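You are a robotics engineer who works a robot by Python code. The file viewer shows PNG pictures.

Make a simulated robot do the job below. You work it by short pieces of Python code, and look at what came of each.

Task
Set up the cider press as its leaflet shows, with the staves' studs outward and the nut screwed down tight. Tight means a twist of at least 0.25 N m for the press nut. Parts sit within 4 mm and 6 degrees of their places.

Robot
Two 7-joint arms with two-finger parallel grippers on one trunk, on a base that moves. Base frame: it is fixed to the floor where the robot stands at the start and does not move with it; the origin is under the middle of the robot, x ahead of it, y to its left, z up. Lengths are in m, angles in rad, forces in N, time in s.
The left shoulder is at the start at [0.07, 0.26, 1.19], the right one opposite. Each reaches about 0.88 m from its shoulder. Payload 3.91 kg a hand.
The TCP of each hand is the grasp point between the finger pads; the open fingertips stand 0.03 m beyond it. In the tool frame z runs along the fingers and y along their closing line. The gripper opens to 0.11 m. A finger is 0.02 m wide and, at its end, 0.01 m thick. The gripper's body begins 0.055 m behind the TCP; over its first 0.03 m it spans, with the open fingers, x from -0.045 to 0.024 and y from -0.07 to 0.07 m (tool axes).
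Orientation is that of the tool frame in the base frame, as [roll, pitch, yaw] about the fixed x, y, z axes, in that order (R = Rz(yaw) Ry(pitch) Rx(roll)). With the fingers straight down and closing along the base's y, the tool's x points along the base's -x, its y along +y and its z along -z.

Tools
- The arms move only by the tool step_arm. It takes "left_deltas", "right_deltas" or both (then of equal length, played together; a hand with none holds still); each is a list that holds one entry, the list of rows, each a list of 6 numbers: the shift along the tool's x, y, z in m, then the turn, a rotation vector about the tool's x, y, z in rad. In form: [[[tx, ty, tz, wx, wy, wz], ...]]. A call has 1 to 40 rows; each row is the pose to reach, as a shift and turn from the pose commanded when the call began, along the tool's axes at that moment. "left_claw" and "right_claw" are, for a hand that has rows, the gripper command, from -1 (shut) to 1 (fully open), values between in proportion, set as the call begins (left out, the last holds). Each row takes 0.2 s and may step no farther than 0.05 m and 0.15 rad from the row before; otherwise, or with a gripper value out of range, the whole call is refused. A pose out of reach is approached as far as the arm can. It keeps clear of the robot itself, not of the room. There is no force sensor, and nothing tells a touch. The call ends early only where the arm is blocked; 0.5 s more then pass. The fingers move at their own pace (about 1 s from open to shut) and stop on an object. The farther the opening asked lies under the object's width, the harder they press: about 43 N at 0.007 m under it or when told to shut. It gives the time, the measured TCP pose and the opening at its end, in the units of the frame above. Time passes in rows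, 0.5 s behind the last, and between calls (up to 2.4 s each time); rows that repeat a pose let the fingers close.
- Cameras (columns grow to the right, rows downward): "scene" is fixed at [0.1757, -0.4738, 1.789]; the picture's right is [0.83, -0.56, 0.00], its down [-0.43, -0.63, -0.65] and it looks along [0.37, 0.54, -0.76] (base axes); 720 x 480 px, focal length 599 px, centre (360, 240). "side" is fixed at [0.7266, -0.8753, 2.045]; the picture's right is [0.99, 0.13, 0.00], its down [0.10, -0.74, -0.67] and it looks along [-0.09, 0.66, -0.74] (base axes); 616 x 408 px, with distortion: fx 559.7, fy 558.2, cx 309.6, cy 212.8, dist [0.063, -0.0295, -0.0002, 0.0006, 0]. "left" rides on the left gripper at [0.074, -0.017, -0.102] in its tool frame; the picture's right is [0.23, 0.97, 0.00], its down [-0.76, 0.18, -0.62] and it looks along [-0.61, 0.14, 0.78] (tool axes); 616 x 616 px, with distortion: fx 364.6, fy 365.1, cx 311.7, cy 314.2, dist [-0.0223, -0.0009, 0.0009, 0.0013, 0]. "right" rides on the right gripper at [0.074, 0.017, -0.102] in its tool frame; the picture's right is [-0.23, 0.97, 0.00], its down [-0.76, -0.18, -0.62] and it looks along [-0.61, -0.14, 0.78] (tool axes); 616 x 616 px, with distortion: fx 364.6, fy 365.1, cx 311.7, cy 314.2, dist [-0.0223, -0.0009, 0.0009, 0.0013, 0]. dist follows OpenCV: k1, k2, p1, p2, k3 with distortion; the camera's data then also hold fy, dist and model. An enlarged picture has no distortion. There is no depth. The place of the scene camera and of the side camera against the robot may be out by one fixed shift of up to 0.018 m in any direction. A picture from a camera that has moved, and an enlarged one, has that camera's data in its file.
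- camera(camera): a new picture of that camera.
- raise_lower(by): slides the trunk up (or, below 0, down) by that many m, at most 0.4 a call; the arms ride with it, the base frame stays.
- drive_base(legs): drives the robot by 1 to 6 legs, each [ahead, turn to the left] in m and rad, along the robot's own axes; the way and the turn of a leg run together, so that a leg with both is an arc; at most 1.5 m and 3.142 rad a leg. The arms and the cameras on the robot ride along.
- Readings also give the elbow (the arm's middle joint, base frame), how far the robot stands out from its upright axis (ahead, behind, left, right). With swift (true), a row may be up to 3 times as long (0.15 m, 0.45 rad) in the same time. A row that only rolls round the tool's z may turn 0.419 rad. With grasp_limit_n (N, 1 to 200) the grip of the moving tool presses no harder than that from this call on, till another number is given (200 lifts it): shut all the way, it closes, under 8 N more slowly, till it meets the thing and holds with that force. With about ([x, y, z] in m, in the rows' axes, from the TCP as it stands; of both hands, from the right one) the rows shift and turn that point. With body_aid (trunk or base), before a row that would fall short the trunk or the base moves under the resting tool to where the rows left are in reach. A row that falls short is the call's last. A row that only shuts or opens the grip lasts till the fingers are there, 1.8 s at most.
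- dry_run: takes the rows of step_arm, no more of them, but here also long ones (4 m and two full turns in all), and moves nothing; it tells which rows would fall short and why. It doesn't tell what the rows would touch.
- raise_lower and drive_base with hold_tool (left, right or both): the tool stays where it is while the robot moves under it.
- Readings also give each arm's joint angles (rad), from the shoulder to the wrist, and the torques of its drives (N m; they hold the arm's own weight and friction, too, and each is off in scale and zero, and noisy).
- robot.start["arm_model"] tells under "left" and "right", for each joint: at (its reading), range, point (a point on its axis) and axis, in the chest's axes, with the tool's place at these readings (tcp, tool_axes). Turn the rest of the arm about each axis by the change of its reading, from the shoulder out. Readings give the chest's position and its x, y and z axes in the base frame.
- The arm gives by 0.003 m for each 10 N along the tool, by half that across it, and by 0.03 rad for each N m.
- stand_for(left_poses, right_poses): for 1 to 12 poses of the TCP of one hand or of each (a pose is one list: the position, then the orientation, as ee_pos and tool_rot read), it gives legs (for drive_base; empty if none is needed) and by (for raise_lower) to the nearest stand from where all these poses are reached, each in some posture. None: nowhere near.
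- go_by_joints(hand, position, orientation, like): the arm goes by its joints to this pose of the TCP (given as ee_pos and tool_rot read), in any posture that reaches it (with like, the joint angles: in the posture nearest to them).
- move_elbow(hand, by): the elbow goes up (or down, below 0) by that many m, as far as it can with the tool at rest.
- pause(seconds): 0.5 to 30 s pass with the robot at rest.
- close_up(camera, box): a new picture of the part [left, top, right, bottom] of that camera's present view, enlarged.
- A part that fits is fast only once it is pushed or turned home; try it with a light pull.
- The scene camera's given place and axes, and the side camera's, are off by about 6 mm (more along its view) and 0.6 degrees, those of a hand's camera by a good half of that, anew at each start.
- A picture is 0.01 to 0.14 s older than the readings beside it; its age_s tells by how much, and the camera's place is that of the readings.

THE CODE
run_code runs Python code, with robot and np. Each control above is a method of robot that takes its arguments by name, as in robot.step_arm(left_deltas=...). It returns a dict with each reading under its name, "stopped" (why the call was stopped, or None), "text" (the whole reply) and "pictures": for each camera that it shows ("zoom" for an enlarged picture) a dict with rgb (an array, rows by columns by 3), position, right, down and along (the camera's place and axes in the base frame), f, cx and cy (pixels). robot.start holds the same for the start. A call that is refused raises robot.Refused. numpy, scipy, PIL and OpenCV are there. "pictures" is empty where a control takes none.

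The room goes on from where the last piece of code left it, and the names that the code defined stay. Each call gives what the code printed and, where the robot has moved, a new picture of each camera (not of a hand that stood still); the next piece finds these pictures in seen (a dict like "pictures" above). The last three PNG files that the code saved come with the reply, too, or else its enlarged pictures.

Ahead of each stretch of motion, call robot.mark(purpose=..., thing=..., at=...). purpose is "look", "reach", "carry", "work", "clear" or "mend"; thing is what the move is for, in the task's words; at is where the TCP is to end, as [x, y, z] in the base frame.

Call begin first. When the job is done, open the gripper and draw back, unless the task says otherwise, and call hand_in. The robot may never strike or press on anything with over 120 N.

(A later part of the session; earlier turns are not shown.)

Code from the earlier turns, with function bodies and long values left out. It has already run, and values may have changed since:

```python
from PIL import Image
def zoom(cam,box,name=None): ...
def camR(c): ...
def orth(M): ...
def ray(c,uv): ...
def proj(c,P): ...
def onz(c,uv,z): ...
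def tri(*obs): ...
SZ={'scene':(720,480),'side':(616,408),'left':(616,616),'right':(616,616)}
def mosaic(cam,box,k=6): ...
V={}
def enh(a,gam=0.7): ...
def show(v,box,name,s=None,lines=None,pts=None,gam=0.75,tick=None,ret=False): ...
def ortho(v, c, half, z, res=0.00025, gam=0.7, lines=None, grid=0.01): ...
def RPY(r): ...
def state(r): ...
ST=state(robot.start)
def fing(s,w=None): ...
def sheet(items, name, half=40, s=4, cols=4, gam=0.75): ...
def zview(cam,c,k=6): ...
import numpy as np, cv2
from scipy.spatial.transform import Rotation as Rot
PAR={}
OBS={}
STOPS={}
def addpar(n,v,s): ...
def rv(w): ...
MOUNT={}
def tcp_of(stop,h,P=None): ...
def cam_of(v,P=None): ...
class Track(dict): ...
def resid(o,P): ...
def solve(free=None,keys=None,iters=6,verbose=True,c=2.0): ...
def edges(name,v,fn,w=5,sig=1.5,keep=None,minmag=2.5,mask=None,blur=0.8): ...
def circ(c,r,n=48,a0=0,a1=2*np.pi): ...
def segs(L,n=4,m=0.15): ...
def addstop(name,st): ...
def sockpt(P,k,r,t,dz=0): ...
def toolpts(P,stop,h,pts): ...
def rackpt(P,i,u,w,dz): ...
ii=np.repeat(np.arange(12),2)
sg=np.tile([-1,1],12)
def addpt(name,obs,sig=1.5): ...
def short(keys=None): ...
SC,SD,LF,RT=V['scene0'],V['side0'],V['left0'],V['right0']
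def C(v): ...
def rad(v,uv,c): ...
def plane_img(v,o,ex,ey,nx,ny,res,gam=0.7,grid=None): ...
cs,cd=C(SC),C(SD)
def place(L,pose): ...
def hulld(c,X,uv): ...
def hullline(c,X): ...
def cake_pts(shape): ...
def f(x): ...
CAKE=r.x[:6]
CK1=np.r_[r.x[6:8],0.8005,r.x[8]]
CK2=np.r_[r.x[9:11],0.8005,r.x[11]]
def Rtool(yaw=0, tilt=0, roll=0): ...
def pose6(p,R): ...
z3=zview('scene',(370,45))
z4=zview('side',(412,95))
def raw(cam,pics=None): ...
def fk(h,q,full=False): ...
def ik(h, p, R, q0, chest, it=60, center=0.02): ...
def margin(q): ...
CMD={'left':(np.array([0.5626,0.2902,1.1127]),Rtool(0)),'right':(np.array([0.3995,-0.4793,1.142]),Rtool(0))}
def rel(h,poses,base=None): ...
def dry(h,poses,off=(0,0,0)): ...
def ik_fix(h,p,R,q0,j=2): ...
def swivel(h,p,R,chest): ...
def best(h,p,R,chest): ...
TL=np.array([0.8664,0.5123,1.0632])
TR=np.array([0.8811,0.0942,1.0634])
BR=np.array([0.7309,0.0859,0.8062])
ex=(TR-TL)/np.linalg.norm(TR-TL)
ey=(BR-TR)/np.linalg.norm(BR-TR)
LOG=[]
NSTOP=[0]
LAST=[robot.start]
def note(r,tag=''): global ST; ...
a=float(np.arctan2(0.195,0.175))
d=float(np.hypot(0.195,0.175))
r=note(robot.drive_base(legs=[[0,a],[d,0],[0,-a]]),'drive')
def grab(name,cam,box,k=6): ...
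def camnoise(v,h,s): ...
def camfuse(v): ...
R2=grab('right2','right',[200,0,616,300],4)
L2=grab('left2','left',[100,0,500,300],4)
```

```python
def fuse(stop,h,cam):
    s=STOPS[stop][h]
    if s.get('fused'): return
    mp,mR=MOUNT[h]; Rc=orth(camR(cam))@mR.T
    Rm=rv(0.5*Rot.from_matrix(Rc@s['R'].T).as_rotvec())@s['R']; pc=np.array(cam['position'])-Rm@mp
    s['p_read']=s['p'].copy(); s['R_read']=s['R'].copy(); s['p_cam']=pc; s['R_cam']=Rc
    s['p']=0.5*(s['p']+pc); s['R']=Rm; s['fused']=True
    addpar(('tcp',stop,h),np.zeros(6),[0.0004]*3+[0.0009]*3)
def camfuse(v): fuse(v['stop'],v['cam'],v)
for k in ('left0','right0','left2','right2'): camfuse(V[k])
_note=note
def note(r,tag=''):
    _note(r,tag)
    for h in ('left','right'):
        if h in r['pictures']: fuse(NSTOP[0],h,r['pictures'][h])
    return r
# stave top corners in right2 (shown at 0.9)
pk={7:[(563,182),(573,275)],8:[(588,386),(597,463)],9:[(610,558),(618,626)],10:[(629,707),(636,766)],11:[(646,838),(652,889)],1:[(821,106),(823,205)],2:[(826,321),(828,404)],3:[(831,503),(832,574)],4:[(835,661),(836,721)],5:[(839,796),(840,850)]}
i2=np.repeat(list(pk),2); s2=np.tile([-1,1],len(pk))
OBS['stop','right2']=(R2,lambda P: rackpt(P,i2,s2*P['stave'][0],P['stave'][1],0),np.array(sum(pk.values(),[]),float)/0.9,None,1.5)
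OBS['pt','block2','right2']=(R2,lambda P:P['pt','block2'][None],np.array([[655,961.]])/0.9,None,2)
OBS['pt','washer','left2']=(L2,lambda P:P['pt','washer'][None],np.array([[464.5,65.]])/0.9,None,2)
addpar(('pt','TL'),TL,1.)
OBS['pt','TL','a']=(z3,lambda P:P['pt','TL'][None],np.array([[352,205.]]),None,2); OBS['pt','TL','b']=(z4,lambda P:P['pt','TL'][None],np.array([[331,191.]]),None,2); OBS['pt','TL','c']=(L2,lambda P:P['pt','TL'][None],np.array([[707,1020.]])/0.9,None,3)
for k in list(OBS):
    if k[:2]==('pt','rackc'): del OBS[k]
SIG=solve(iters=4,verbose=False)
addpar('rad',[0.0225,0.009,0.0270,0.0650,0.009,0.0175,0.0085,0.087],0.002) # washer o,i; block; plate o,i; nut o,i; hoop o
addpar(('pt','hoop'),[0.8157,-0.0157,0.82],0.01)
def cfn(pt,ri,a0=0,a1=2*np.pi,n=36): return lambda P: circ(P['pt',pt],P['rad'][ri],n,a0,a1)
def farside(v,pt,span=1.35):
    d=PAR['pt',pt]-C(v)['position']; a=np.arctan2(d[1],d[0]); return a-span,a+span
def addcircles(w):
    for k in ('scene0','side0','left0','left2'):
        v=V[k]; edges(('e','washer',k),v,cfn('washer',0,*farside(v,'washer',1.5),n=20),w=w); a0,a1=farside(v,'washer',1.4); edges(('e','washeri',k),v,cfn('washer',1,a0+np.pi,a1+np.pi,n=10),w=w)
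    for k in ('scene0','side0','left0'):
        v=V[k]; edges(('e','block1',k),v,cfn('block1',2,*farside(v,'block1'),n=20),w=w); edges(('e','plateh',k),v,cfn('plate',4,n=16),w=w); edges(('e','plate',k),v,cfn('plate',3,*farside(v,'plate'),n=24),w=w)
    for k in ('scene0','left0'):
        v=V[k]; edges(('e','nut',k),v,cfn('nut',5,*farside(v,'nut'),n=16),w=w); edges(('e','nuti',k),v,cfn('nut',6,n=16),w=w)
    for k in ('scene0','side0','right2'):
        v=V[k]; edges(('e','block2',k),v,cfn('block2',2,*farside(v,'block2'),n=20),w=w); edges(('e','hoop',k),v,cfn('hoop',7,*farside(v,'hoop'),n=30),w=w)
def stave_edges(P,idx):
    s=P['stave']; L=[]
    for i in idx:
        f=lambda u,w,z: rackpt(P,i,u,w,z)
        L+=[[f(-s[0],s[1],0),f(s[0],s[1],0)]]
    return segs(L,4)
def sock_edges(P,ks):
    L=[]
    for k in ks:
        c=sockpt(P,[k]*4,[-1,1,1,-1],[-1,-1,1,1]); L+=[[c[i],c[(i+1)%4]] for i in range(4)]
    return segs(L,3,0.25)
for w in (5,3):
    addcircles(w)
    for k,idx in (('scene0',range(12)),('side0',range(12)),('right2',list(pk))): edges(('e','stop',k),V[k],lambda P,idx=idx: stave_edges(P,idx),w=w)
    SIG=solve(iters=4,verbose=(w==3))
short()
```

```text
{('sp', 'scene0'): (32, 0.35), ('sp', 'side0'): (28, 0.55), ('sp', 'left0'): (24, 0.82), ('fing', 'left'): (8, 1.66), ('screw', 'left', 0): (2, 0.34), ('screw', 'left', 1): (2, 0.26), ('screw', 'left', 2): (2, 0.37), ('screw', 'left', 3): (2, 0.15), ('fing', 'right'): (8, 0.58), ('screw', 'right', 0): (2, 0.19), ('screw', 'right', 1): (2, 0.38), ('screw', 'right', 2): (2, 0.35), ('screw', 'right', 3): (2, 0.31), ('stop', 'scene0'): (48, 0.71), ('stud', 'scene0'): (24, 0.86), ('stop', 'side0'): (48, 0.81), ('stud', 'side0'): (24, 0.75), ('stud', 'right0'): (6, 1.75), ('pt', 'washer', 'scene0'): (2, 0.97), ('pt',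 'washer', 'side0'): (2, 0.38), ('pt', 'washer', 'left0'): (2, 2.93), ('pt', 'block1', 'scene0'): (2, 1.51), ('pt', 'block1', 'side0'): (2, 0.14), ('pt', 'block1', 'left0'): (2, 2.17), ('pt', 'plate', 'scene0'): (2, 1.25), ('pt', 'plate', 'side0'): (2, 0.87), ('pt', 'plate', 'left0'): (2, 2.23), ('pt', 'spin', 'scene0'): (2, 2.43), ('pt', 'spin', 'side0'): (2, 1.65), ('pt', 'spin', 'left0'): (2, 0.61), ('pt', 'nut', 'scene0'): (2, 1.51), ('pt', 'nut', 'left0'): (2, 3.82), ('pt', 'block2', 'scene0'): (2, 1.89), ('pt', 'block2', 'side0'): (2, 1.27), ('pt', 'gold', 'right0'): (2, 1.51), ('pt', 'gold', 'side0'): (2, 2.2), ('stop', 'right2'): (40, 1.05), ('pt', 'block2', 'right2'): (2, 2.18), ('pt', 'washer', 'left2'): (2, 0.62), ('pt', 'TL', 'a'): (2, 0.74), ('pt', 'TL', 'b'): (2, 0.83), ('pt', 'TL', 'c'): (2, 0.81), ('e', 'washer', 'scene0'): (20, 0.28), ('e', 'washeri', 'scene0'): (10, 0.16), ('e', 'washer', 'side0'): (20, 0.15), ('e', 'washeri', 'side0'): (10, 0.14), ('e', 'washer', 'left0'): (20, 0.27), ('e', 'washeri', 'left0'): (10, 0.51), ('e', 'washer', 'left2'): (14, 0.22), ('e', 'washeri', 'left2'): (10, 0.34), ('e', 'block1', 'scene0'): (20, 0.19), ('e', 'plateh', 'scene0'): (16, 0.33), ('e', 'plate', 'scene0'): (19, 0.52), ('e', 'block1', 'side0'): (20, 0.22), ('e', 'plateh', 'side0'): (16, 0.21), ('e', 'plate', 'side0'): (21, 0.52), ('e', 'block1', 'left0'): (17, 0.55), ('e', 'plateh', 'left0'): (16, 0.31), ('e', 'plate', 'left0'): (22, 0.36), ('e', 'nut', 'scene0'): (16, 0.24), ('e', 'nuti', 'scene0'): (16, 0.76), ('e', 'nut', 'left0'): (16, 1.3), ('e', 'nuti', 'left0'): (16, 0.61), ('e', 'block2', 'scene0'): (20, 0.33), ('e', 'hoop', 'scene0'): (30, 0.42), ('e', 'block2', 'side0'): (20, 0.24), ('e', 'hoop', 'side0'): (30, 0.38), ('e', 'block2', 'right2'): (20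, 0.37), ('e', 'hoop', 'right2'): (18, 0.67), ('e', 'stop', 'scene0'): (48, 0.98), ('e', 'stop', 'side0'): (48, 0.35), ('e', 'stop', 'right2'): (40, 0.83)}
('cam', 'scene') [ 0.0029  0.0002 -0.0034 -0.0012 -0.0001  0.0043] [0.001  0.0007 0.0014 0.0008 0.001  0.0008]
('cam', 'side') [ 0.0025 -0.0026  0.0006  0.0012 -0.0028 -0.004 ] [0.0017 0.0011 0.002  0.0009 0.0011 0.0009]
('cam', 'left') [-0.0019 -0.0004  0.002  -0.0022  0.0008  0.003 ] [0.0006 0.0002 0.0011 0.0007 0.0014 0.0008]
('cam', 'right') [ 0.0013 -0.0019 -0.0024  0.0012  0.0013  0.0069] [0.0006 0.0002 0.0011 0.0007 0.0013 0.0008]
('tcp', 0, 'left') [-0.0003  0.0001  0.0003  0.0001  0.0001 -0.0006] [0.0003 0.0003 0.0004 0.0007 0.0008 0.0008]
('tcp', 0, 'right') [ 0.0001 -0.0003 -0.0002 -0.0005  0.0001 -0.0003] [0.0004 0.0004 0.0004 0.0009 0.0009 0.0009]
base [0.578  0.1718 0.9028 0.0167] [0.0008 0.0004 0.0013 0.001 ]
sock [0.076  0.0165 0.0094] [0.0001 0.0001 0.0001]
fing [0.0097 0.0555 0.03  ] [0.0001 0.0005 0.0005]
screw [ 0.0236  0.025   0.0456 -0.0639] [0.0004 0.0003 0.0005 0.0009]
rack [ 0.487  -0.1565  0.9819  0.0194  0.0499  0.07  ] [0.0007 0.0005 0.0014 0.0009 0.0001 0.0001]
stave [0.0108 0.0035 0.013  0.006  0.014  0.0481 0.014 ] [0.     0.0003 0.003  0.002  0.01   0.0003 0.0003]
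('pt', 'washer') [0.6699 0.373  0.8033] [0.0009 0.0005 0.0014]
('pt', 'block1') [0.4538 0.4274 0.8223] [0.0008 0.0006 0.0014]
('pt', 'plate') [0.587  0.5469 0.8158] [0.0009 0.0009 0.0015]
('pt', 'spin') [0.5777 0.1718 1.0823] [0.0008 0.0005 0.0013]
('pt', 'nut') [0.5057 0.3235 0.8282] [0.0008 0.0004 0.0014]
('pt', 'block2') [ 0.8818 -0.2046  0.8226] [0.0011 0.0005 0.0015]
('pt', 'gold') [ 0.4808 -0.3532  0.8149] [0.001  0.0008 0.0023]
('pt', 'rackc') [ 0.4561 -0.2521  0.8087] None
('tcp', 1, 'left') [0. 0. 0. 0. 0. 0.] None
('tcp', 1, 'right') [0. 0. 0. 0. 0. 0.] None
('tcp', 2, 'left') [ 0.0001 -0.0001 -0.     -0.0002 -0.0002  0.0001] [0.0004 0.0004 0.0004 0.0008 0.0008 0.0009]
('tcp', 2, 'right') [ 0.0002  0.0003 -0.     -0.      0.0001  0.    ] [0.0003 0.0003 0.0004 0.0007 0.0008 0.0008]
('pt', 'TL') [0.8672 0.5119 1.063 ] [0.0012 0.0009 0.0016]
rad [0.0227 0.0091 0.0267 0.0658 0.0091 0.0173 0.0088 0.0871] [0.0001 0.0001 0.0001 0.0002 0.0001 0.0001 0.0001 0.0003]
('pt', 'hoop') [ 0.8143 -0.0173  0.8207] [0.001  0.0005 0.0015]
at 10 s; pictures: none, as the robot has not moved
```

```python
def hulledges(name,v,fn,step=14,w=5,sig=1.5,mask=None,**kw):
    c=cam_of(v); X=fn(PAR).reshape(-1,3); q=proj(c,X); hi=cv2.convexHull(q.astype(np.float32),returnPoints=False).ravel()
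    A=[];B=[];S=[]
    for a,b in zip(hi,np.roll(hi,-1)):
        L=np.linalg.norm(q[a]-q[b]); n=int(min(L/step,14))
        if n==0 and L>6: n=1
        for s in (np.arange(n)+0.5)/max(n,1): A.append(a);B.append(b);S.append(0.1+0.8*s)
    A,B,S=np.array(A),np.array(B),np.array(S)[:,None]
    def g(P):
        X=fn(P).reshape(-1,3); d=X[B]-X[A]; return X[A]+S*d,d/np.linalg.norm(d,axis=1)[:,None]
    return edges(name,v,g,w=w,sig=sig,mask=mask,**kw)
addpar('cake',[0.0625,0.0115,0.114,0.006,0.004,0.0],[0.002,0.003,0.001,0.002,0.002,0.002]); PAR['cake'][:]=CAKE
addpar('table',[0.7998],0.001)
addpar('ck1',CK1[[0,1,3]],[0.01,0.01,0.1]); addpar('ck2',CK2[[0,1,3]]+[0.002,0.002,0],[0.01,0.01,0.1])
def ckfn(n): return lambda P: place(cake_pts(P['cake']),np.r_[P[n][:2],P['table'],P[n][2]])
FREE=['cake','ck1','ck2']
for w in (8,5,4):
    hulledges(('ck1','scene0'),SC,ckfn('ck1'),w=w); hulledges(('ck1','side0'),SD,ckfn('ck1'),w=w,mask=lambda uv:~((uv[:,1]>1060)&(uv[:,0]<500))&(uv[:,1]<1085)); hulledges(('ck1','right2'),R2,ckfn('ck1'),w=w)
    hulledges(('ck2','left2'),L2,ckfn('ck2'),w=w+2); hulledges(('ck2','side0'),SD,ckfn('ck2'),w=w,mask=lambda uv:(uv[:,0]>1262)|((uv[:,0]<1125)&(uv[:,1]<90))); hulledges(('ck2','scene0c'),V['scene0c'],ckfn('ck2'),w=w,mask=lambda uv:(uv[:,0]<380-0.42*(uv[:,1]-90))&~((uv[:,1]>175)&(uv[:,1]<330)))
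    SIG=solve(free=FREE,iters=4,verbose=(w==4))
short(FREE)
ims=[show(C(R2),[950,0,1450,500],'',s=1.4,lines=[hullline(C(R2),ckfn('ck1')(PAR))],gam=1.2,ret=True),show(C(L2),[800,650,1300,1150],'',s=1.4,lines=[hullline(C(L2),ckfn('ck2')(PAR))],ret=True)]
Image.fromarray(np.hstack([np.array(i) for i in ims])).save('m1.png')
```

```text
{('ck1', 'scene0'): (73, 0.37), ('ck1', 'side0'): (36, 0.72), ('ck1', 'right2'): (46, 0.66), ('ck2', 'left2'): (47, 0.85), ('ck2', 'side0'): (17, 1.0), ('ck2', 'scene0c'): (17, 1.16)}
cake [ 0.0639  0.0164  0.1102  0.0072  0.004  -0.005 ] [0.0001 0.0004 0.0003 0.0004 0.0003 0.0003]
ck1 [ 0.5651 -0.0186 -0.1871] [0.0001 0.0002 0.0025]
ck2 [0.8675 0.6197 0.0169] [0.0002 0.0003 0.004 ]
at 10 s; pictures: m1.png
```

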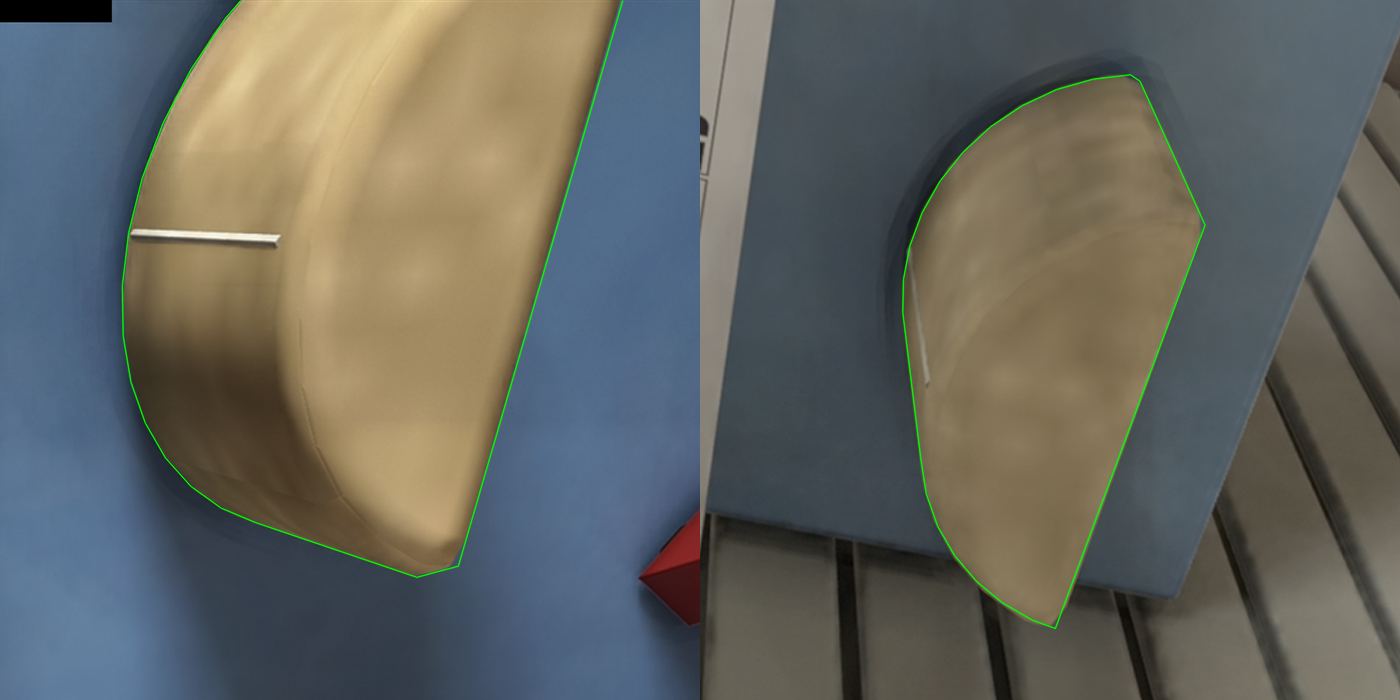

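```python
def cake_pts(shape):
    Rc,d,H,hc,i1,i2,cc_=shape; out=[]
    for z,ins,in2 in ((0,i1,i2),(hc,0,0),(H-hc,0,0),(H,i1,i2)):
        r=Rc-ins; dd=d+in2; a=np.arccos(np.clip((dd+cc_)/r,-1,1)); t=np.linspace(-a,a,17); e=np.sqrt(r*r-dd*dd)-cc_
        xy=np.vstack([[-e,-dd+d],np.stack([r*np.sin(t),-r*np.cos(t)+d],1),[e,-dd+d]])
        out.append(np.c_[xy,np.full(len(xy),z)])
    return np.array(out)
addpar('cake',[0.0635,0.011,0.112,0.005,0.003,0.002,0.003],[0.002,0.003,0.002,0.002,0.002,0.001,0.002])
for n in ('ck1','ck2'):
    a=PAR[n][2]; PAR[n][:2]+=0.005*np.array([-np.sin(a),np.cos(a)])
for w in (7,5,4):
    hulledges(('ck1','scene0'),SC,ckfn('ck1'),w=w); hulledges(('ck1','side0'),SD,ckfn('ck1'),w=w,mask=lambda uv:~((uv[:,1]>1060)&(uv[:,0]<500))&(uv[:,1]<1085)); hulledges(('ck1','right2'),R2,ckfn('ck1'),w=w)
    hulledges(('ck2','left2'),L2,ckfn('ck2'),w=w+2); hulledges(('ck2','side0'),SD,ckfn('ck2'),w=w,mask=lambda uv:(uv[:,0]>1262)|((uv[:,0]<1125)&(uv[:,1]<90))); hulledges(('ck2','scene0c'),V['scene0c'],ckfn('ck2'),w=w,mask=lambda uv:(uv[:,0]<380-0.42*(uv[:,1]-90))&~((uv[:,1]>175)&(uv[:,1]<330)))
    SIG=solve(free=FREE,iters=4,verbose=(w==4))
short(FREE)
motion=r'''
def unwrap_rv(w,prev):
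    n=np.linalg.norm(w)
    if n<1e-9:
        m=np.linalg.norm(prev)
        return w if m<np.pi else prev/m*2*np.pi
    c=[w*(1+2*np.pi*k/n) for k in (-2,-1,0,1)]
    return min(c,key=lambda x:np.linalg.norm(x-prev))
def rel(h,poses,base=None):
    p0,R0=base or CMD[h]; out=[]; prev=np.zeros(3)
    for p,R in poses:
        w=unwrap_rv(Rot.from_matrix(R0.T@R).as_rotvec(),prev); prev=w
        out.append([float(x) for x in np.r_[R0.T@(np.array(p)-p0),w]])
    return out
def plan(start,wps,v=0.2,w=0.66,blend=0.04,acc=0.5):
    """wps: (p,R[,speed[,blend]]). Returns poses, one per 0.2 s, with rounded corners and eased ends."""
    K=[(np.array(start[0],float),start[1],v,0)]+[(np.array(x[0],float),x[1],x[2] if len(x)>2 and x[2] else v,x[3] if len(x)>3 else blend) for x in wps]
    def lerp(a,b,s): return (a[0]+s*(b[0]-a[0]),a[1]@rv(s*Rot.from_matrix(a[1].T@b[1]).as_rotvec()))
    def dist(a,b): return max(np.linalg.norm(b[0]-a[0]),0.25*np.linalg.norm(Rot.from_matrix(a[1].T@b[1]).as_rotvec()),1e-9)
    L=[dist(K[i],K[i+1]) for i in range(len(K)-1)]; D=[];VV=[]
    bl=[0]+[min(K[i][3],L[i-1]*(0.9 if i==1 else 0.5),L[i]*(0.9 if i==len(K)-2 else 0.5)) for i in range(1,len(K)-1)]+[0]
    for i in range(len(K)-1):
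        s0,s1=bl[i]/L[i],1-bl[i+1]/L[i]
        for s in np.linspace(s0,s1,max(2,int(L[i]/0.002))): D.append(lerp(K[i],K[i+1],s)); VV.append(K[i+1][2])
        if i<len(K)-2 and bl[i+1]>0:
            a=lerp(K[i],K[i+1],s1); b=lerp(K[i+1],K[i+2],bl[i+1]/L[i+1])
            for s in np.linspace(0,1,20)[1:-1]: D.append(lerp(lerp(a,K[i+1],s),lerp(K[i+1],b,s),s)); VV.append(K[i+1][2]*(1-s)+K[i+2][2]*s)
    dp=np.array([np.linalg.norm(D[i+1][0]-D[i][0]) for i in range(len(D)-1)]); dr=np.array([np.linalg.norm(cv2.Rodrigues(D[i][1].T@D[i+1][1])[0]) for i in range(len(D)-1)])
    ds=np.maximum(np.maximum(dp,0.25*dr),1e-9); vm=ds/np.maximum(np.maximum(dp/np.array(VV[1:]),dr/w),1e-12); vm[ds<1e-8]=1
    u=0.01
    for i in range(len(ds)): u=min(vm[i],np.sqrt(u*u+2*acc*ds[i])); vm[i]=u
    u=0.01
    for i in range(len(ds))[::-1]: u=min(vm[i],np.sqrt(u*u+2*acc*ds[i])); vm[i]=u
    T=np.r_[0,np.cumsum(ds/vm)]; n=max(1,int(np.ceil(T[-1]/0.2-1e-6))); out=[]
    for t in np.linspace(0,T[-1],n+1)[1:]:
        i=min(np.searchsorted(T,t,'right')-1,len(ds)-1); out.append(lerp(D[i],D[i+1],min(1,(t-T[i])/max(T[i+1]-T[i],1e-12))))
    out[-1]=(K[-1][0],K[-1][1]); return out
def perr(h,s=None):
    s=s or ST[h]; return (s['p']-CMD[h][0])*1000, Rot.from_matrix(s['R']@CMD[h][1].T).as_rotvec()*1000
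def report(h):
    e,a=perr(h); s=ST[h]
    print(h,'t',LAST[0]['clock'],'p',s['p'],'err mm',np.round(e,1),'mrad',np.round(a,1),'w',s['w'],'chest z',LAST[0]['chest position'][2],'\n   q',s['q'],'tq',s['tq'])
def run(poses,claw=None,tag='',quiet=False,**kw):
    """poses: {hand: list of poses}"""
    n=max(len(p) for p in poses.values()); poses={h:list(p)+[p[-1]]*(n-len(p)) for h,p in poses.items()}
    for i0 in range(0,n,40):
        a=dict(kw)
        for h,p in poses.items():
            a[h+'_deltas']=[rel(h,p[i0:i0+40])]
            if claw and claw.get(h) is not None and i0==0: a[h+'_claw']=float(np.clip(2*claw[h]/0.11-1,-1,1))
        r=robot.step_arm(**a)
        for h,p in poses.items(): CMD[h]=(np.array(p[i0:i0+40][-1][0],float),p[i0:i0+40][-1][1])
        note(r,tag)
        if r['stopped'] or 'short' in r['text']: print(r['text']); raise RuntimeError('stopped')
    if not quiet:
        for h in poses: report(h)
    return r
def go(h,wps,claw=None,tag='',quiet=False,pre=0,post=0,limit=None,**kw):
    P=plan(CMD[h],wps,**kw); P=[CMD[h]]*pre+P+[P[-1]]*post
    return run({h:P},{h:claw},tag,quiet,**({'grasp_limit_n':limit} if limit else {}))
def grip(h,width,limit=None,n=1,quiet=False):
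    return run({h:[CMD[h]]*n},{h:width},'grip',quiet,**({'grasp_limit_n':limit} if limit else {}))
def dry(h,poses,base=None):
    r=robot.dry_run(**{h+'_deltas':[rel(h,[x[:2] for x in poses],base)]}); print(r['text']); return r
'''
exec(motion)
BY=0.0183
CMD['left']=(STOPS[2]['left']['p'].copy(),Rtool(BY)); CMD['right']=(STOPS[2]['right']['p'].copy(),Rtool(BY))
print(perr('left'),perr('right'))
```

```text
{('ck1', 'scene0'): (74, 0.74), ('ck1', 'side0'): (37, 1.13), ('ck1', 'right2'): (47, 0.37), ('ck2', 'left2'): (46, 0.56), ('ck2', 'side0'): (20, 0.83), ('ck2', 'scene0c'): (18, 1.52)}
cake [0.0638 0.0097 0.1116 0.0061 0.0036 0.003  0.0062] [0.0001 0.0003 0.0004 0.0003 0.0006 0.0002 0.0003]
ck1 [ 0.5667 -0.0116 -0.1837] [0.0001 0.0002 0.0024]
ck2 [0.8673 0.6263 0.0183] [0.0002 0.0002 0.0038]
(array([0., 0., 0.]), array([0.5331, 0.5861, 0.2756])) (array([0., 0., 0.]), array([0.3944, 0.5594, 1.0439]))
at 10 s; pictures: none, as the robot has not moved
```

```python
def boxlines(c,h,R=np.eye(3)):
    S=np.array([[x,y,z] for x in (-1,1) for y in (-1,1) for z in (-1,1)],float); X=(S*h)@R.T+c
    return [X[[i,j]] for i in range(8) for j in range(i+1,8) if np.abs(S[i]-S[j]).sum()==2]
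def handlines(stop,h):
    p,R=tcp_of(stop,h); mp,mR=MOUNT[h]; mp=mp+PAR['cam',h][:3]
    L=boxlines(mp+mR@[0,0,-0.013],[0.015,0.015,0.013],mR)+boxlines([-0.0,0,-0.075],[0.024,0.055,0.02])+[circ([0,0,z],0.036)[0] for z in (-0.1,-0.125)]
    return [l@R.T+p for l in L]
a=show(C(V['scene0h']),[0,0,720,840],'',s=1.1,lines=handlines(0,'left'),ret=True)
b=show(C(V['side0h']),[0,0,616,572],'',s=1.3,lines=handlines(0,'left'),ret=True)
im=Image.new('RGB',(1600,930)); im.paste(a,(0,0)); im.paste(b,(795,0)); im.save('m1.png')
v=grab('side2h','side',[195,140,305,280]); show(C(v),[0,0,v['rgb'].shape[1],v['rgb'].shape[0]],'m2.png',s=1.2,lines=handlines(2,'right')+[l for l in fing(dict(zip(('p','R'),tcp_of(2,'right')),w=0.11))])
```

```text
at 10 s; pictures: m1.png, m2.png
```

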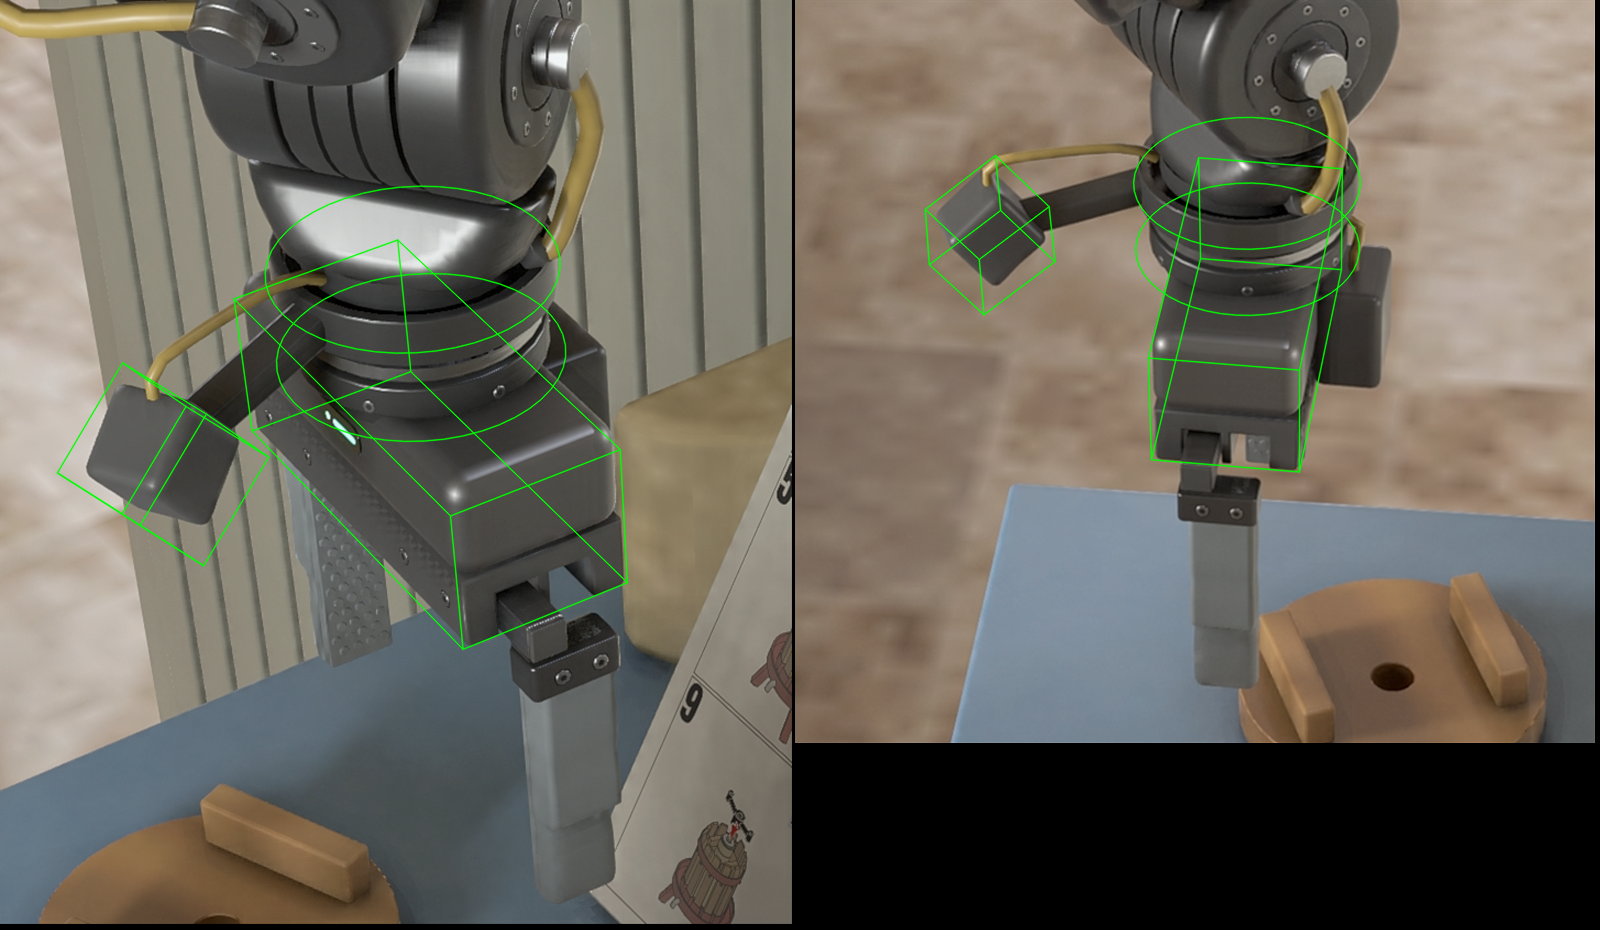

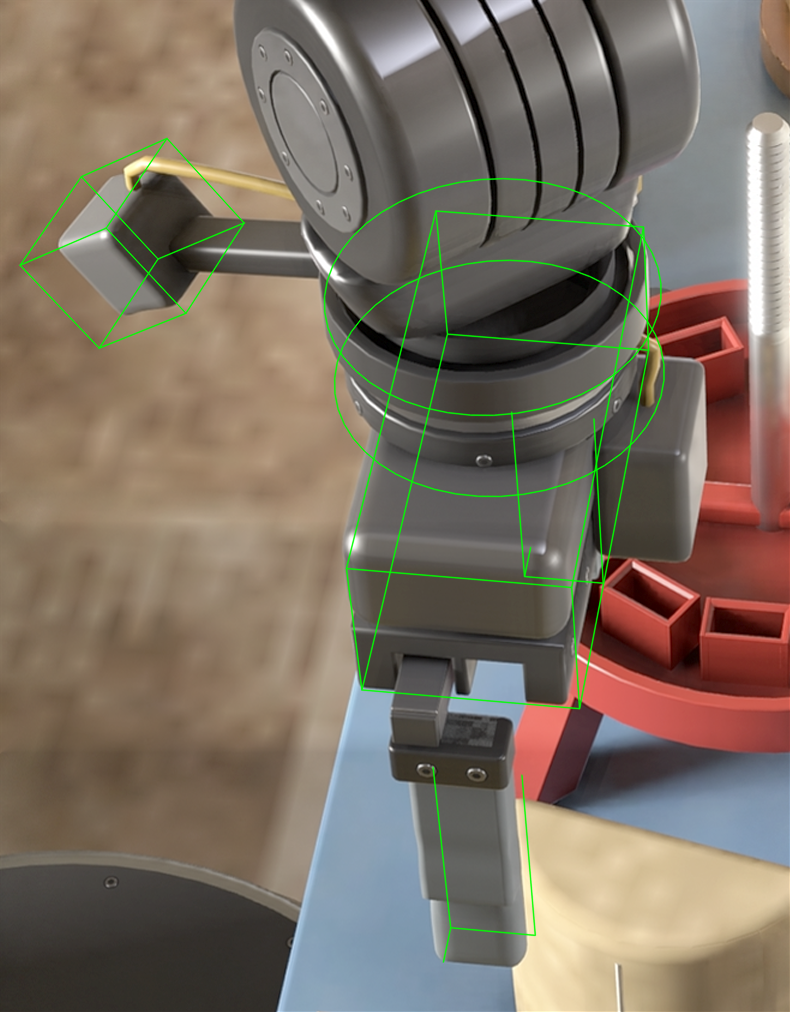

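```python
FS=[('scene0h',0,'left',[(511.3,615.4),(546.3,601.3)]),('side0h',0,'left',[(313,392.3),(339.2,394.6)]),('side2h',2,'right',[(355,641.7),(396.7,645)])]
sheet([(V[k],p) for k,_,_,ps in FS for p in ps],'m1.png',half=16,s=7,cols=6)
addpar('fscrew',[0.0055,0.016,-0.044],[0.002,0.003,0.005])
for k,stop,h,ps in FS:
    OBS['fs',k]=(V[k],(lambda P,stop=stop,h=h: toolpts(P,stop,h,[[s*P['fscrew'][0],-0.055-P['fscrew'][1],P['fscrew'][2]] for s in (1,-1)])),np.array(ps),None,0.8)
SIG=solve(iters=5,verbose=False)
short([('cam',c) for c in SZ]+['base','rack','fscrew','cake','ck1','ck2','table',('pt','spin')])
for k,_,_,_ in FS: print(resid(OBS['fs',k],PAR)*0.8)
```

```text
('cam', 'scene') [ 0.0033 -0.0009 -0.0049 -0.0004 -0.0004  0.0052] [0.0008 0.0006 0.0011 0.0006 0.0008 0.0007]
('cam', 'side') [ 0.0053 -0.0037 -0.0018  0.0024 -0.0022 -0.0023] [0.001  0.0008 0.0015 0.0007 0.0009 0.0007]
('cam', 'left') [-0.0027 -0.0002  0.0031 -0.0022  0.0025  0.0031] [0.0003 0.0002 0.0006 0.0007 0.0012 0.0008]
('cam', 'right') [ 0.0006 -0.0021 -0.0011  0.001   0.0016  0.0061] [0.0003 0.0001 0.0006 0.0006 0.0012 0.0007]
base [0.5783 0.1721 0.9015 0.0174] [0.0005 0.0003 0.0007 0.001 ]
rack [ 0.4877 -0.1563  0.9798  0.0205  0.0499  0.0701] [0.0004 0.0005 0.0007 0.0008 0.0001 0.0001]
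fscrew [ 0.0055  0.0169 -0.0479] [0.0001 0.0005 0.0007]
cake [0.0637 0.01   0.1103 0.0051 0.0029 0.0026 0.0056] [0.0002 0.0003 0.0009 0.0005 0.0008 0.0004 0.0003]
ck1 [ 0.5668 -0.0123 -0.1837] [0.0004 0.0004 0.0025]
ck2 [0.8668 0.6258 0.0211] [0.0007 0.0006 0.0037]
table [0.8005] [0.0007]
('pt', 'spin') [0.5784 0.172  1.081 ] [0.0005 0.0004 0.0008]
[ 0.2759 -0.1158 -0.2279 -0.2326]
[-1.4841  0.3978 -1.2942  0.3121]
[ 0.3032 -0.285   0.7575  0.1199]
at 10 s; pictures: m1.png
```

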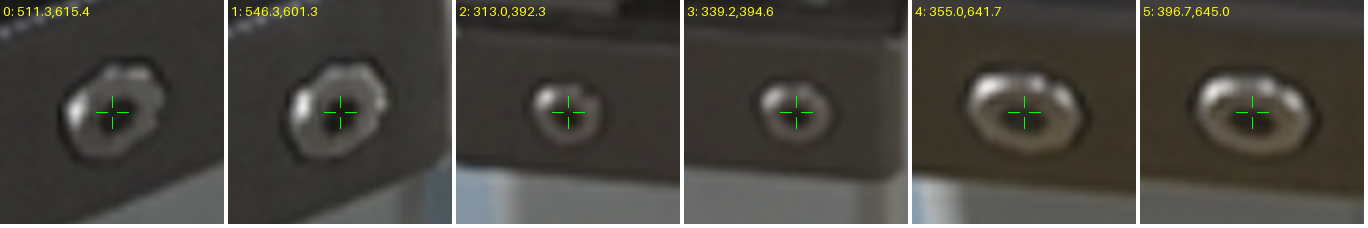

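```python
def chest(): 
    r=LAST[0]; return np.r_[r['chest position'],np.arctan2(r['chest axes'][0][1],r['chest axes'][0][0])]
def cake_grasp(pose,s0=0.0125,D=0.030,tilt=0.21):
    # pose = (x,y,z,yaw) of the flat face's bottom centre
    R=Rtool(pose[3]+np.pi,-tilt); Rc,d,H=PAR['cake'][:3]; th=np.sqrt(Rc**2-s0**2)-d
    corner=place(np.array([[-s0,-th/2,H-D]]),pose)[0]
    return corner-R@[0.01,0,0.03],R
G1=cake_grasp(np.r_[PAR['ck1'][:2],0.8,PAR['ck1'][2]]); G2=cake_grasp(np.r_[PAR['ck2'][:2],0.8,PAR['ck2'][2]])
def cake_home(side):
    b=PAR['base']; yaw=b[3]+(0 if side<0 else np.pi); d=0.0105
    return np.r_[b[0]+d*np.sin(yaw),b[1]-d*np.cos(yaw),b[2]-0.026,yaw]
H1=cake_grasp(cake_home(-1)); H2=cake_grasp(cake_home(1))
print(G1[0],H1[0],G2[0],H2[0])
pre1=G1[0]+[0,-0.01,0.25]
for q in swivel('right',pre1,G1[1],chest()): print(q,margin(q)[:6].min())
m,qt=best('right',pre1,G1[1],chest()); c=chest(); Rc=Rot.from_euler('z',c[3]).as_matrix()
for s in np.linspace(0,1,9):
    P,R,ax,pt=fk('right',ST['right']['q']*(1-s)+qt*s,True); print(s,Rc@P+c[:3],R[:,2],Rc@pt[3]+c[:3])
yaw2=PAR['ck2'][2]
dry('left',[([0.78,0.58,1.2],Rtool(-1.5,-0.1)),(G2[0]+[-0.02,0,0.12],G2[1]),G2,(G2[0]+[-0.01,0,0.04],G2[1]),([0.68,0.56,1.03],Rtool(-3.6,-0.21)),([0.60,0.35,1.05],Rtool(-5.2,-0.21)),(H2[0]+[0,0,0.045],H2[1]),H2,(H2[0]+[0.03,0,0.15],H2[1])])
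```

```text
[ 0.5339 -0.0329  0.9075] [0.5504 0.1349 0.983 ] [0.8388 0.5989 0.9075] [0.6061 0.2093 0.983 ]
[ 1.8423  0.6114 -1.6     2.7171 -1.5612  0.0513  0.7312] -0.20387932250052598
[ 1.9404  0.6005 -1.75    2.7015 -1.4484  0.001   0.7145] -0.18820325204354482
[ 2.0374  0.5777 -1.9     2.6865 -1.3308 -0.046   0.6927] -0.17325630074253917
[ 2.1318  0.542  -2.05    2.6723 -1.206  -0.0902  0.6653] -0.159039125272586
[ 2.2219  0.4928 -2.2     2.6588 -1.0718 -0.1312  0.6321] -0.14557176212814005
[ 2.306   0.4288 -2.35    2.6463 -0.9257 -0.1688  0.5925] -0.1329980151010015
[ 2.3818  0.3493 -2.5     2.6349 -0.7659 -0.2022  0.5461] -0.12160744731816386
[ 1.7441  0.6104 -1.45    2.734  -1.6717  0.105   0.7428] -0.22070572766141838
[ 1.6475  0.5976 -1.3     2.752  -1.782   0.163   0.7489] -0.3159653428932443
[ 1.5537  0.5726 -1.15    2.7715 -1.8947  0.2258  0.7489] -0.4286172900756038
[ 1.4642  0.5345 -1.      2.7931 -2.0125  0.2944  0.7413] -0.5464155551299299
[ 1.3811  0.4821 -0.85    2.8172 -2.1389  0.3695  0.7241] -0.6727773353075464
[ 1.3063  0.4139 -0.7     2.8444 -2.2783  0.4516  0.6939] -0.8122123926022999
[ 1.2424  0.3279 -0.55    2.8748 -2.4372  0.5399  0.6454] -0.9711579467675657
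[ 1.192   0.2219 -0.4     2.9078 -2.6254  0.6303  0.5704] -1.159355757959904
[ 1.1569  0.0934 -0.25    2.9389 -2.8566  0.71    0.4582] -1.3904775368173412
[ 1.1355 -0.0558 -0.1     2.9537 -3.1344  0.7465  0.307 ] -1.6683627568884625
[ 1.127  -0.2082  0.05    2.9398 -3.4161  0.7124  0.1533] -1.949994906309344
[ 1.1363 -0.3442  0.2     2.9086 -3.6533  0.6324  0.0377] -2.1872091854487286
0.0 [ 0.581  -0.2762  1.313 ] [-0.0002  0.0009 -1.    ] [ 0.3386 -0.3317  1.6113]
0.125 [ 0.537  -0.3186  1.2574] [ 0.1076  0.1627 -0.9808] [ 0.2649 -0.3946  1.5427]
0.25 [ 0.5282 -0.2857  1.1839] [ 0.1756  0.3598 -0.9164] [ 0.2447 -0.4318  1.4479]
0.375 [ 0.5458 -0.196   1.1343] [ 0.1746  0.539  -0.824 ] [ 0.2826 -0.4407  1.3623]
0.5 [ 0.5587 -0.0854  1.1217] [ 0.0991  0.6458 -0.7571] [ 0.3624 -0.4221  1.3175]
0.625 [0.5479 0.0057 1.1277] [-0.0044  0.6407 -0.7678] [ 0.454  -0.38    1.3299]
0.75 [0.5247 0.0469 1.1297] [-0.0533  0.5101 -0.8584] [ 0.5244 -0.3199  1.3964]
0.875 [0.5167 0.0271 1.1302] [ 0.0176  0.2694 -0.9629] [ 0.5489 -0.2481  1.4975]
1.0 [ 0.5339 -0.0429  1.1575] [ 0.2042 -0.0419 -0.978 ] [ 0.517  -0.1697  1.6047]
left hand would fall short: row 7, 8, 9 (row 7: joint 5, 7 at its end (1 is at the shoulder); short by 0.004 m and 0.14 rad; another posture of the arm reaches the last pose; with body_aid the robot looks for a place from which the rows are in reach)
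at 10 s; pictures: scene, side
```

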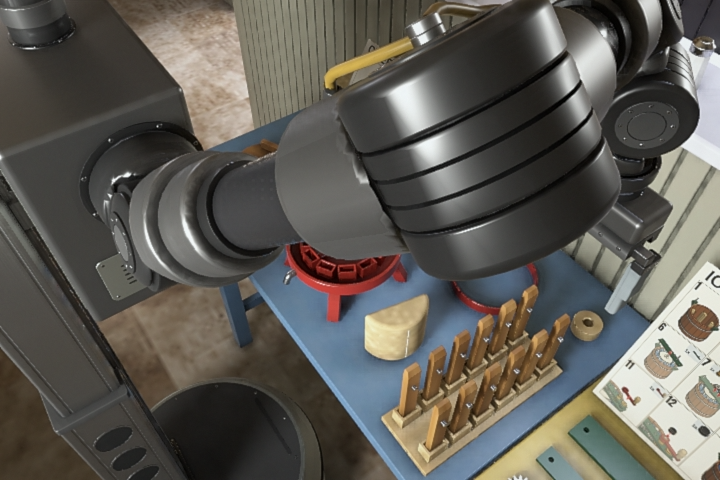

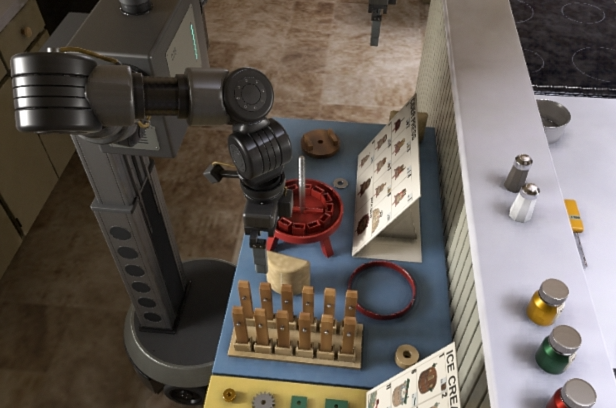

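```python
for q in swivel('left',H2[0],H2[1],chest()): print(q,round(margin(q).min(),2))
print()
for q in swivel('right',G1[0],G1[1],chest()): print(q,round(margin(q).min(),2))
dry('left',[([0.78,0.58,1.2],Rtool(-1.5,-0.1)),(G2[0]+[-0.02,0,0.12],G2[1]),G2,(G2[0]+[-0.01,0,0.04],G2[1]),([0.68,0.56,1.03],Rtool(-2.6,-0.21)),([0.60,0.35,1.05],Rtool(-1,-0.21)),(H2[0]+[0,0,0.045],H2[1]),H2,(H2[0]+[0.03,0,0.15],H2[1])])
```

```text
[ 1.3209  0.0073 -1.6     1.4574 -1.5373 -0.0362  3.0199] -0.07
[ 1.4105  0.0009 -1.75    1.4945 -1.3963  0.0633  3.0645] -0.06
[ 1.5011 -0.0188 -1.9     1.5294 -1.2451  0.1538  3.1199] -0.12
[ 1.5909 -0.0521 -2.05    1.5618 -1.0816  0.2342 -3.0972] -0.1
[ 1.678  -0.0996 -2.2     1.591  -0.9043  0.3033 -3.0212] -0.02
[ 1.7599 -0.1611 -2.35    1.616  -0.7126  0.3598 -2.9361] 0.07
[ 1.8336 -0.2362 -2.5     1.6357 -0.5081  0.4024 -2.8434] 0.07
[ 1.2338  0.0009 -1.45    1.4182 -1.6712 -0.1437  2.9867] -0.21
[ 1.1507 -0.018  -1.3     1.3764 -1.8008 -0.2585  2.9656] -0.33
[ 1.0734 -0.0492 -1.15    1.3312 -1.9296 -0.38    2.9582] -0.46
[ 1.0035 -0.0922 -1.      1.2814 -2.0618 -0.5073  2.9673] -0.6
[ 0.9433 -0.1466 -0.85    1.2251 -2.2026 -0.6395  2.9977] -0.74
[ 0.8951 -0.2116 -0.7     1.1598 -2.3599 -0.7749  3.058 ] -0.89
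[ 0.8616 -0.2868 -0.55    1.0823 -2.5476 -0.9107 -3.1186] -1.08
[ 0.8432 -0.3732 -0.4     0.993  -2.7961 -1.0378 -2.9291] -1.33
[ 0.8241 -0.4768 -0.25    0.9376 -3.1747 -1.1042 -2.5794] -1.71
[ 0.7749 -0.5811 -0.1     1.0178 -3.5628 -1.0055 -2.2304] -2.1
[ 0.7424 -0.6694  0.05    1.1111 -3.8052 -0.8636 -2.0599] -2.34
[ 0.7355 -0.7483  0.2     1.1826 -3.9757 -0.7311 -1.9741] -2.51

[ 0.9835  0.6195 -1.6     2.199  -1.6162 -0.8087  0.2538] -0.15
[ 1.0833  0.6103 -1.75    2.2029 -1.4982 -0.7969  0.2606] -0.03
[ 1.1816  0.5881 -1.9     2.2064 -1.3784 -0.7857  0.2693] 0.09
[ 1.2772  0.5523 -2.05    2.2098 -1.2545 -0.775   0.28  ] 0.21
[ 1.3683  0.5018 -2.2     2.213  -1.1241 -0.7648  0.2927] 0.3
[ 1.4533  0.4351 -2.35    2.216  -0.9846 -0.7551  0.3077] 0.22
[ 1.5298  0.3512 -2.5     2.2188 -0.8342 -0.7461  0.3252] 0.07
[ 0.8836  0.6161 -1.45    2.1949 -1.7353 -0.8212  0.2492] -0.27
[ 0.7848  0.6    -1.3     2.1904 -1.8579 -0.8346  0.2471] -0.39
[ 0.6885  0.5703 -1.15    2.1855 -1.987  -0.8491  0.2481] -0.52
[ 0.5961  0.5262 -1.      2.18   -2.1263 -0.8648  0.2535] -0.66
[ 0.5093  0.466  -0.85    2.174  -2.2798 -0.8816  0.2652] -0.81
[ 0.4301  0.388  -0.7     2.1676 -2.4524 -0.8992  0.2858] -0.99
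[ 0.3605  0.2908 -0.55    2.1612 -2.6492 -0.9161  0.319 ] -1.18
[ 0.3029  0.1738 -0.4     2.1559 -2.8735 -0.9296  0.3676] -1.41
[ 0.2594  0.0399 -0.25    2.1536 -3.1222 -0.9355  0.4298] -1.66
[ 0.2326 -0.1039 -0.1     2.1555 -3.3808 -0.9307  0.4949] -1.91
[ 0.2252 -0.2474  0.05    2.1611 -3.6297 -0.9162  0.5494] -2.16
[ 0.2385 -0.3815  0.2     2.1685 -3.8554 -0.8966  0.5869] -2.39
left hand would fall short: row 7, 8, 9 (row 7: joint 5, 7 at its end (1 is at the shoulder); short by 0.017 m and 0.122 rad; another posture of the arm reaches the last pose; with body_aid the robot looks for a place from which the rows are in reach)
at 10 s; pictures: scene, side
```

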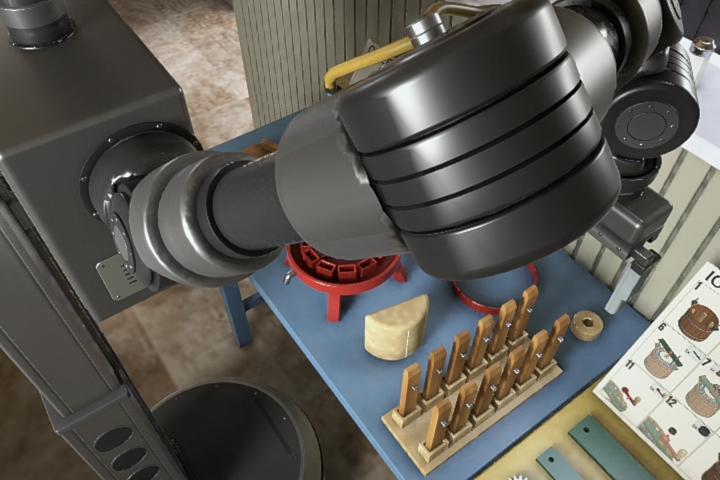

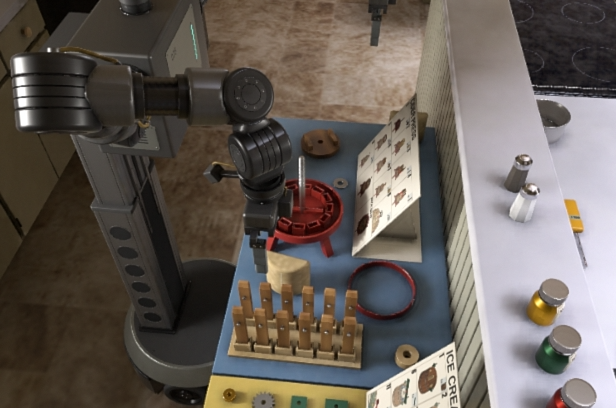

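```python
def cake_grasp2(pose,s0=0.013,D=0.029,tilt=0.33):
    R=Rtool(pose[3],tilt); Rc,d,H=PAR['cake'][:3]; th=np.sqrt(Rc**2-s0**2)-d
    corner=place(np.array([[-s0,-th/2,H-D]]),pose)[0]
    return corner-R@[-0.01,0,0.03],R
G2=cake_grasp2(np.r_[PAR['ck2'][:2],0.8,PAR['ck2'][2]]); H2=cake_grasp2(cake_home(1)); print(G2[0],H2[0])
dry('left',[(G2[0]+[-0.04,0,0.14],G2[1]),G2,(G2[0]+[-0.01,0,0.04],G2[1]),([0.68,0.56,1.03],Rtool(-0.6,0.33)),([0.60,0.35,1.05],Rtool(-2.2,0.33)),(H2[0]+[0,0,0.045],H2[1]),H2,(H2[0]+[0.03,0,0.15],H2[1])])
X,e=tri((C(V['scene0h']),(716/1.3,413/1.3)),(C(V['side0h']),((1390-795)/1.3,252/1.3))); p,R=tcp_of(0,'left'); print('box corner',R.T@(X-p),e)
via=(np.array([0.60,-0.06,1.16]),Rtool(np.pi-0.18,-0.05))
m,qt=best('right',*via,chest()); print(m,qt); c=chest(); Rc=Rot.from_euler('z',c[3]).as_matrix()
for s in np.linspace(0,1,9):
    P,R,ax,pt=fk('right',ST['right']['q']*(1-s)+qt*s,True); print(s,Rc@P+c[:3],R[:,2],Rc@pt[3]+c[:3])
for z in (0.05,0.1,0.13,0.16): print(z,best('right',G1[0]+[0,0,z],G1[1],chest()))
```

```text
[0.8352 0.5989 0.9064] [0.6098 0.2093 0.9819]
every row is in reach
box corner [-0.0461 -0.0085 -0.0972] [8.1, 8.1]
0.21363671059031875 [ 2.0858  0.6829 -2.05    2.2996 -1.2169  0.1538  0.1842]
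0.0 [ 0.581  -0.2762  1.313 ] [-0.0002  0.0009 -1.    ] [ 0.3386 -0.3317  1.6113]
0.125 [ 0.5371 -0.3252  1.2767] [ 0.0776  0.1313 -0.9883] [ 0.2705 -0.3858  1.5574]
0.25 [ 0.5174 -0.3222  1.2169] [ 0.1246  0.291  -0.9486] [ 0.2405 -0.4225  1.4802]
0.375 [ 0.5251 -0.275   1.1616] [ 0.1241  0.4423 -0.8883] [ 0.2544 -0.4398  1.4022]
0.5 [ 0.5467 -0.2017  1.1287] [ 0.0695  0.5423 -0.8373] [ 0.3063 -0.4375  1.3456]
0.625 [ 0.5657 -0.1252  1.1194] [-0.0154  0.5551 -0.8316] [ 0.3801 -0.4169  1.3263]
0.75 [ 0.576  -0.0674  1.1239] [-0.078   0.4615 -0.8837] [ 0.4549 -0.3807  1.3504]
0.875 [ 0.5841 -0.0439  1.1355] [-0.0633  0.2646 -0.9623] [ 0.5097 -0.3322  1.4129]
1.0 [ 0.6  -0.06  1.16] [ 0.049  -0.01   -0.9987] [ 0.5293 -0.2749  1.5002]
0.05 (np.float64(0.16454094930552854), array([ 1.588 ,  0.4097, -2.35  ,  2.3487, -1.0595, -0.6897,  0.4614]))
0.1 (np.float64(0.05452292685053539), array([ 1.8202,  0.302 , -2.5   ,  2.4587, -0.9003, -0.6155,  0.5478]))
0.13 (np.float64(-0.0012917144235951028), array([ 1.9218,  0.2909, -2.5   ,  2.5146, -0.8841, -0.5557,  0.5819]))
0.16 (np.float64(-0.04710225635862386), array([ 2.0305,  0.2847, -2.5   ,  2.5604, -0.8548, -0.4851,  0.5993]))
at 10 s; pictures: scene, side
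```

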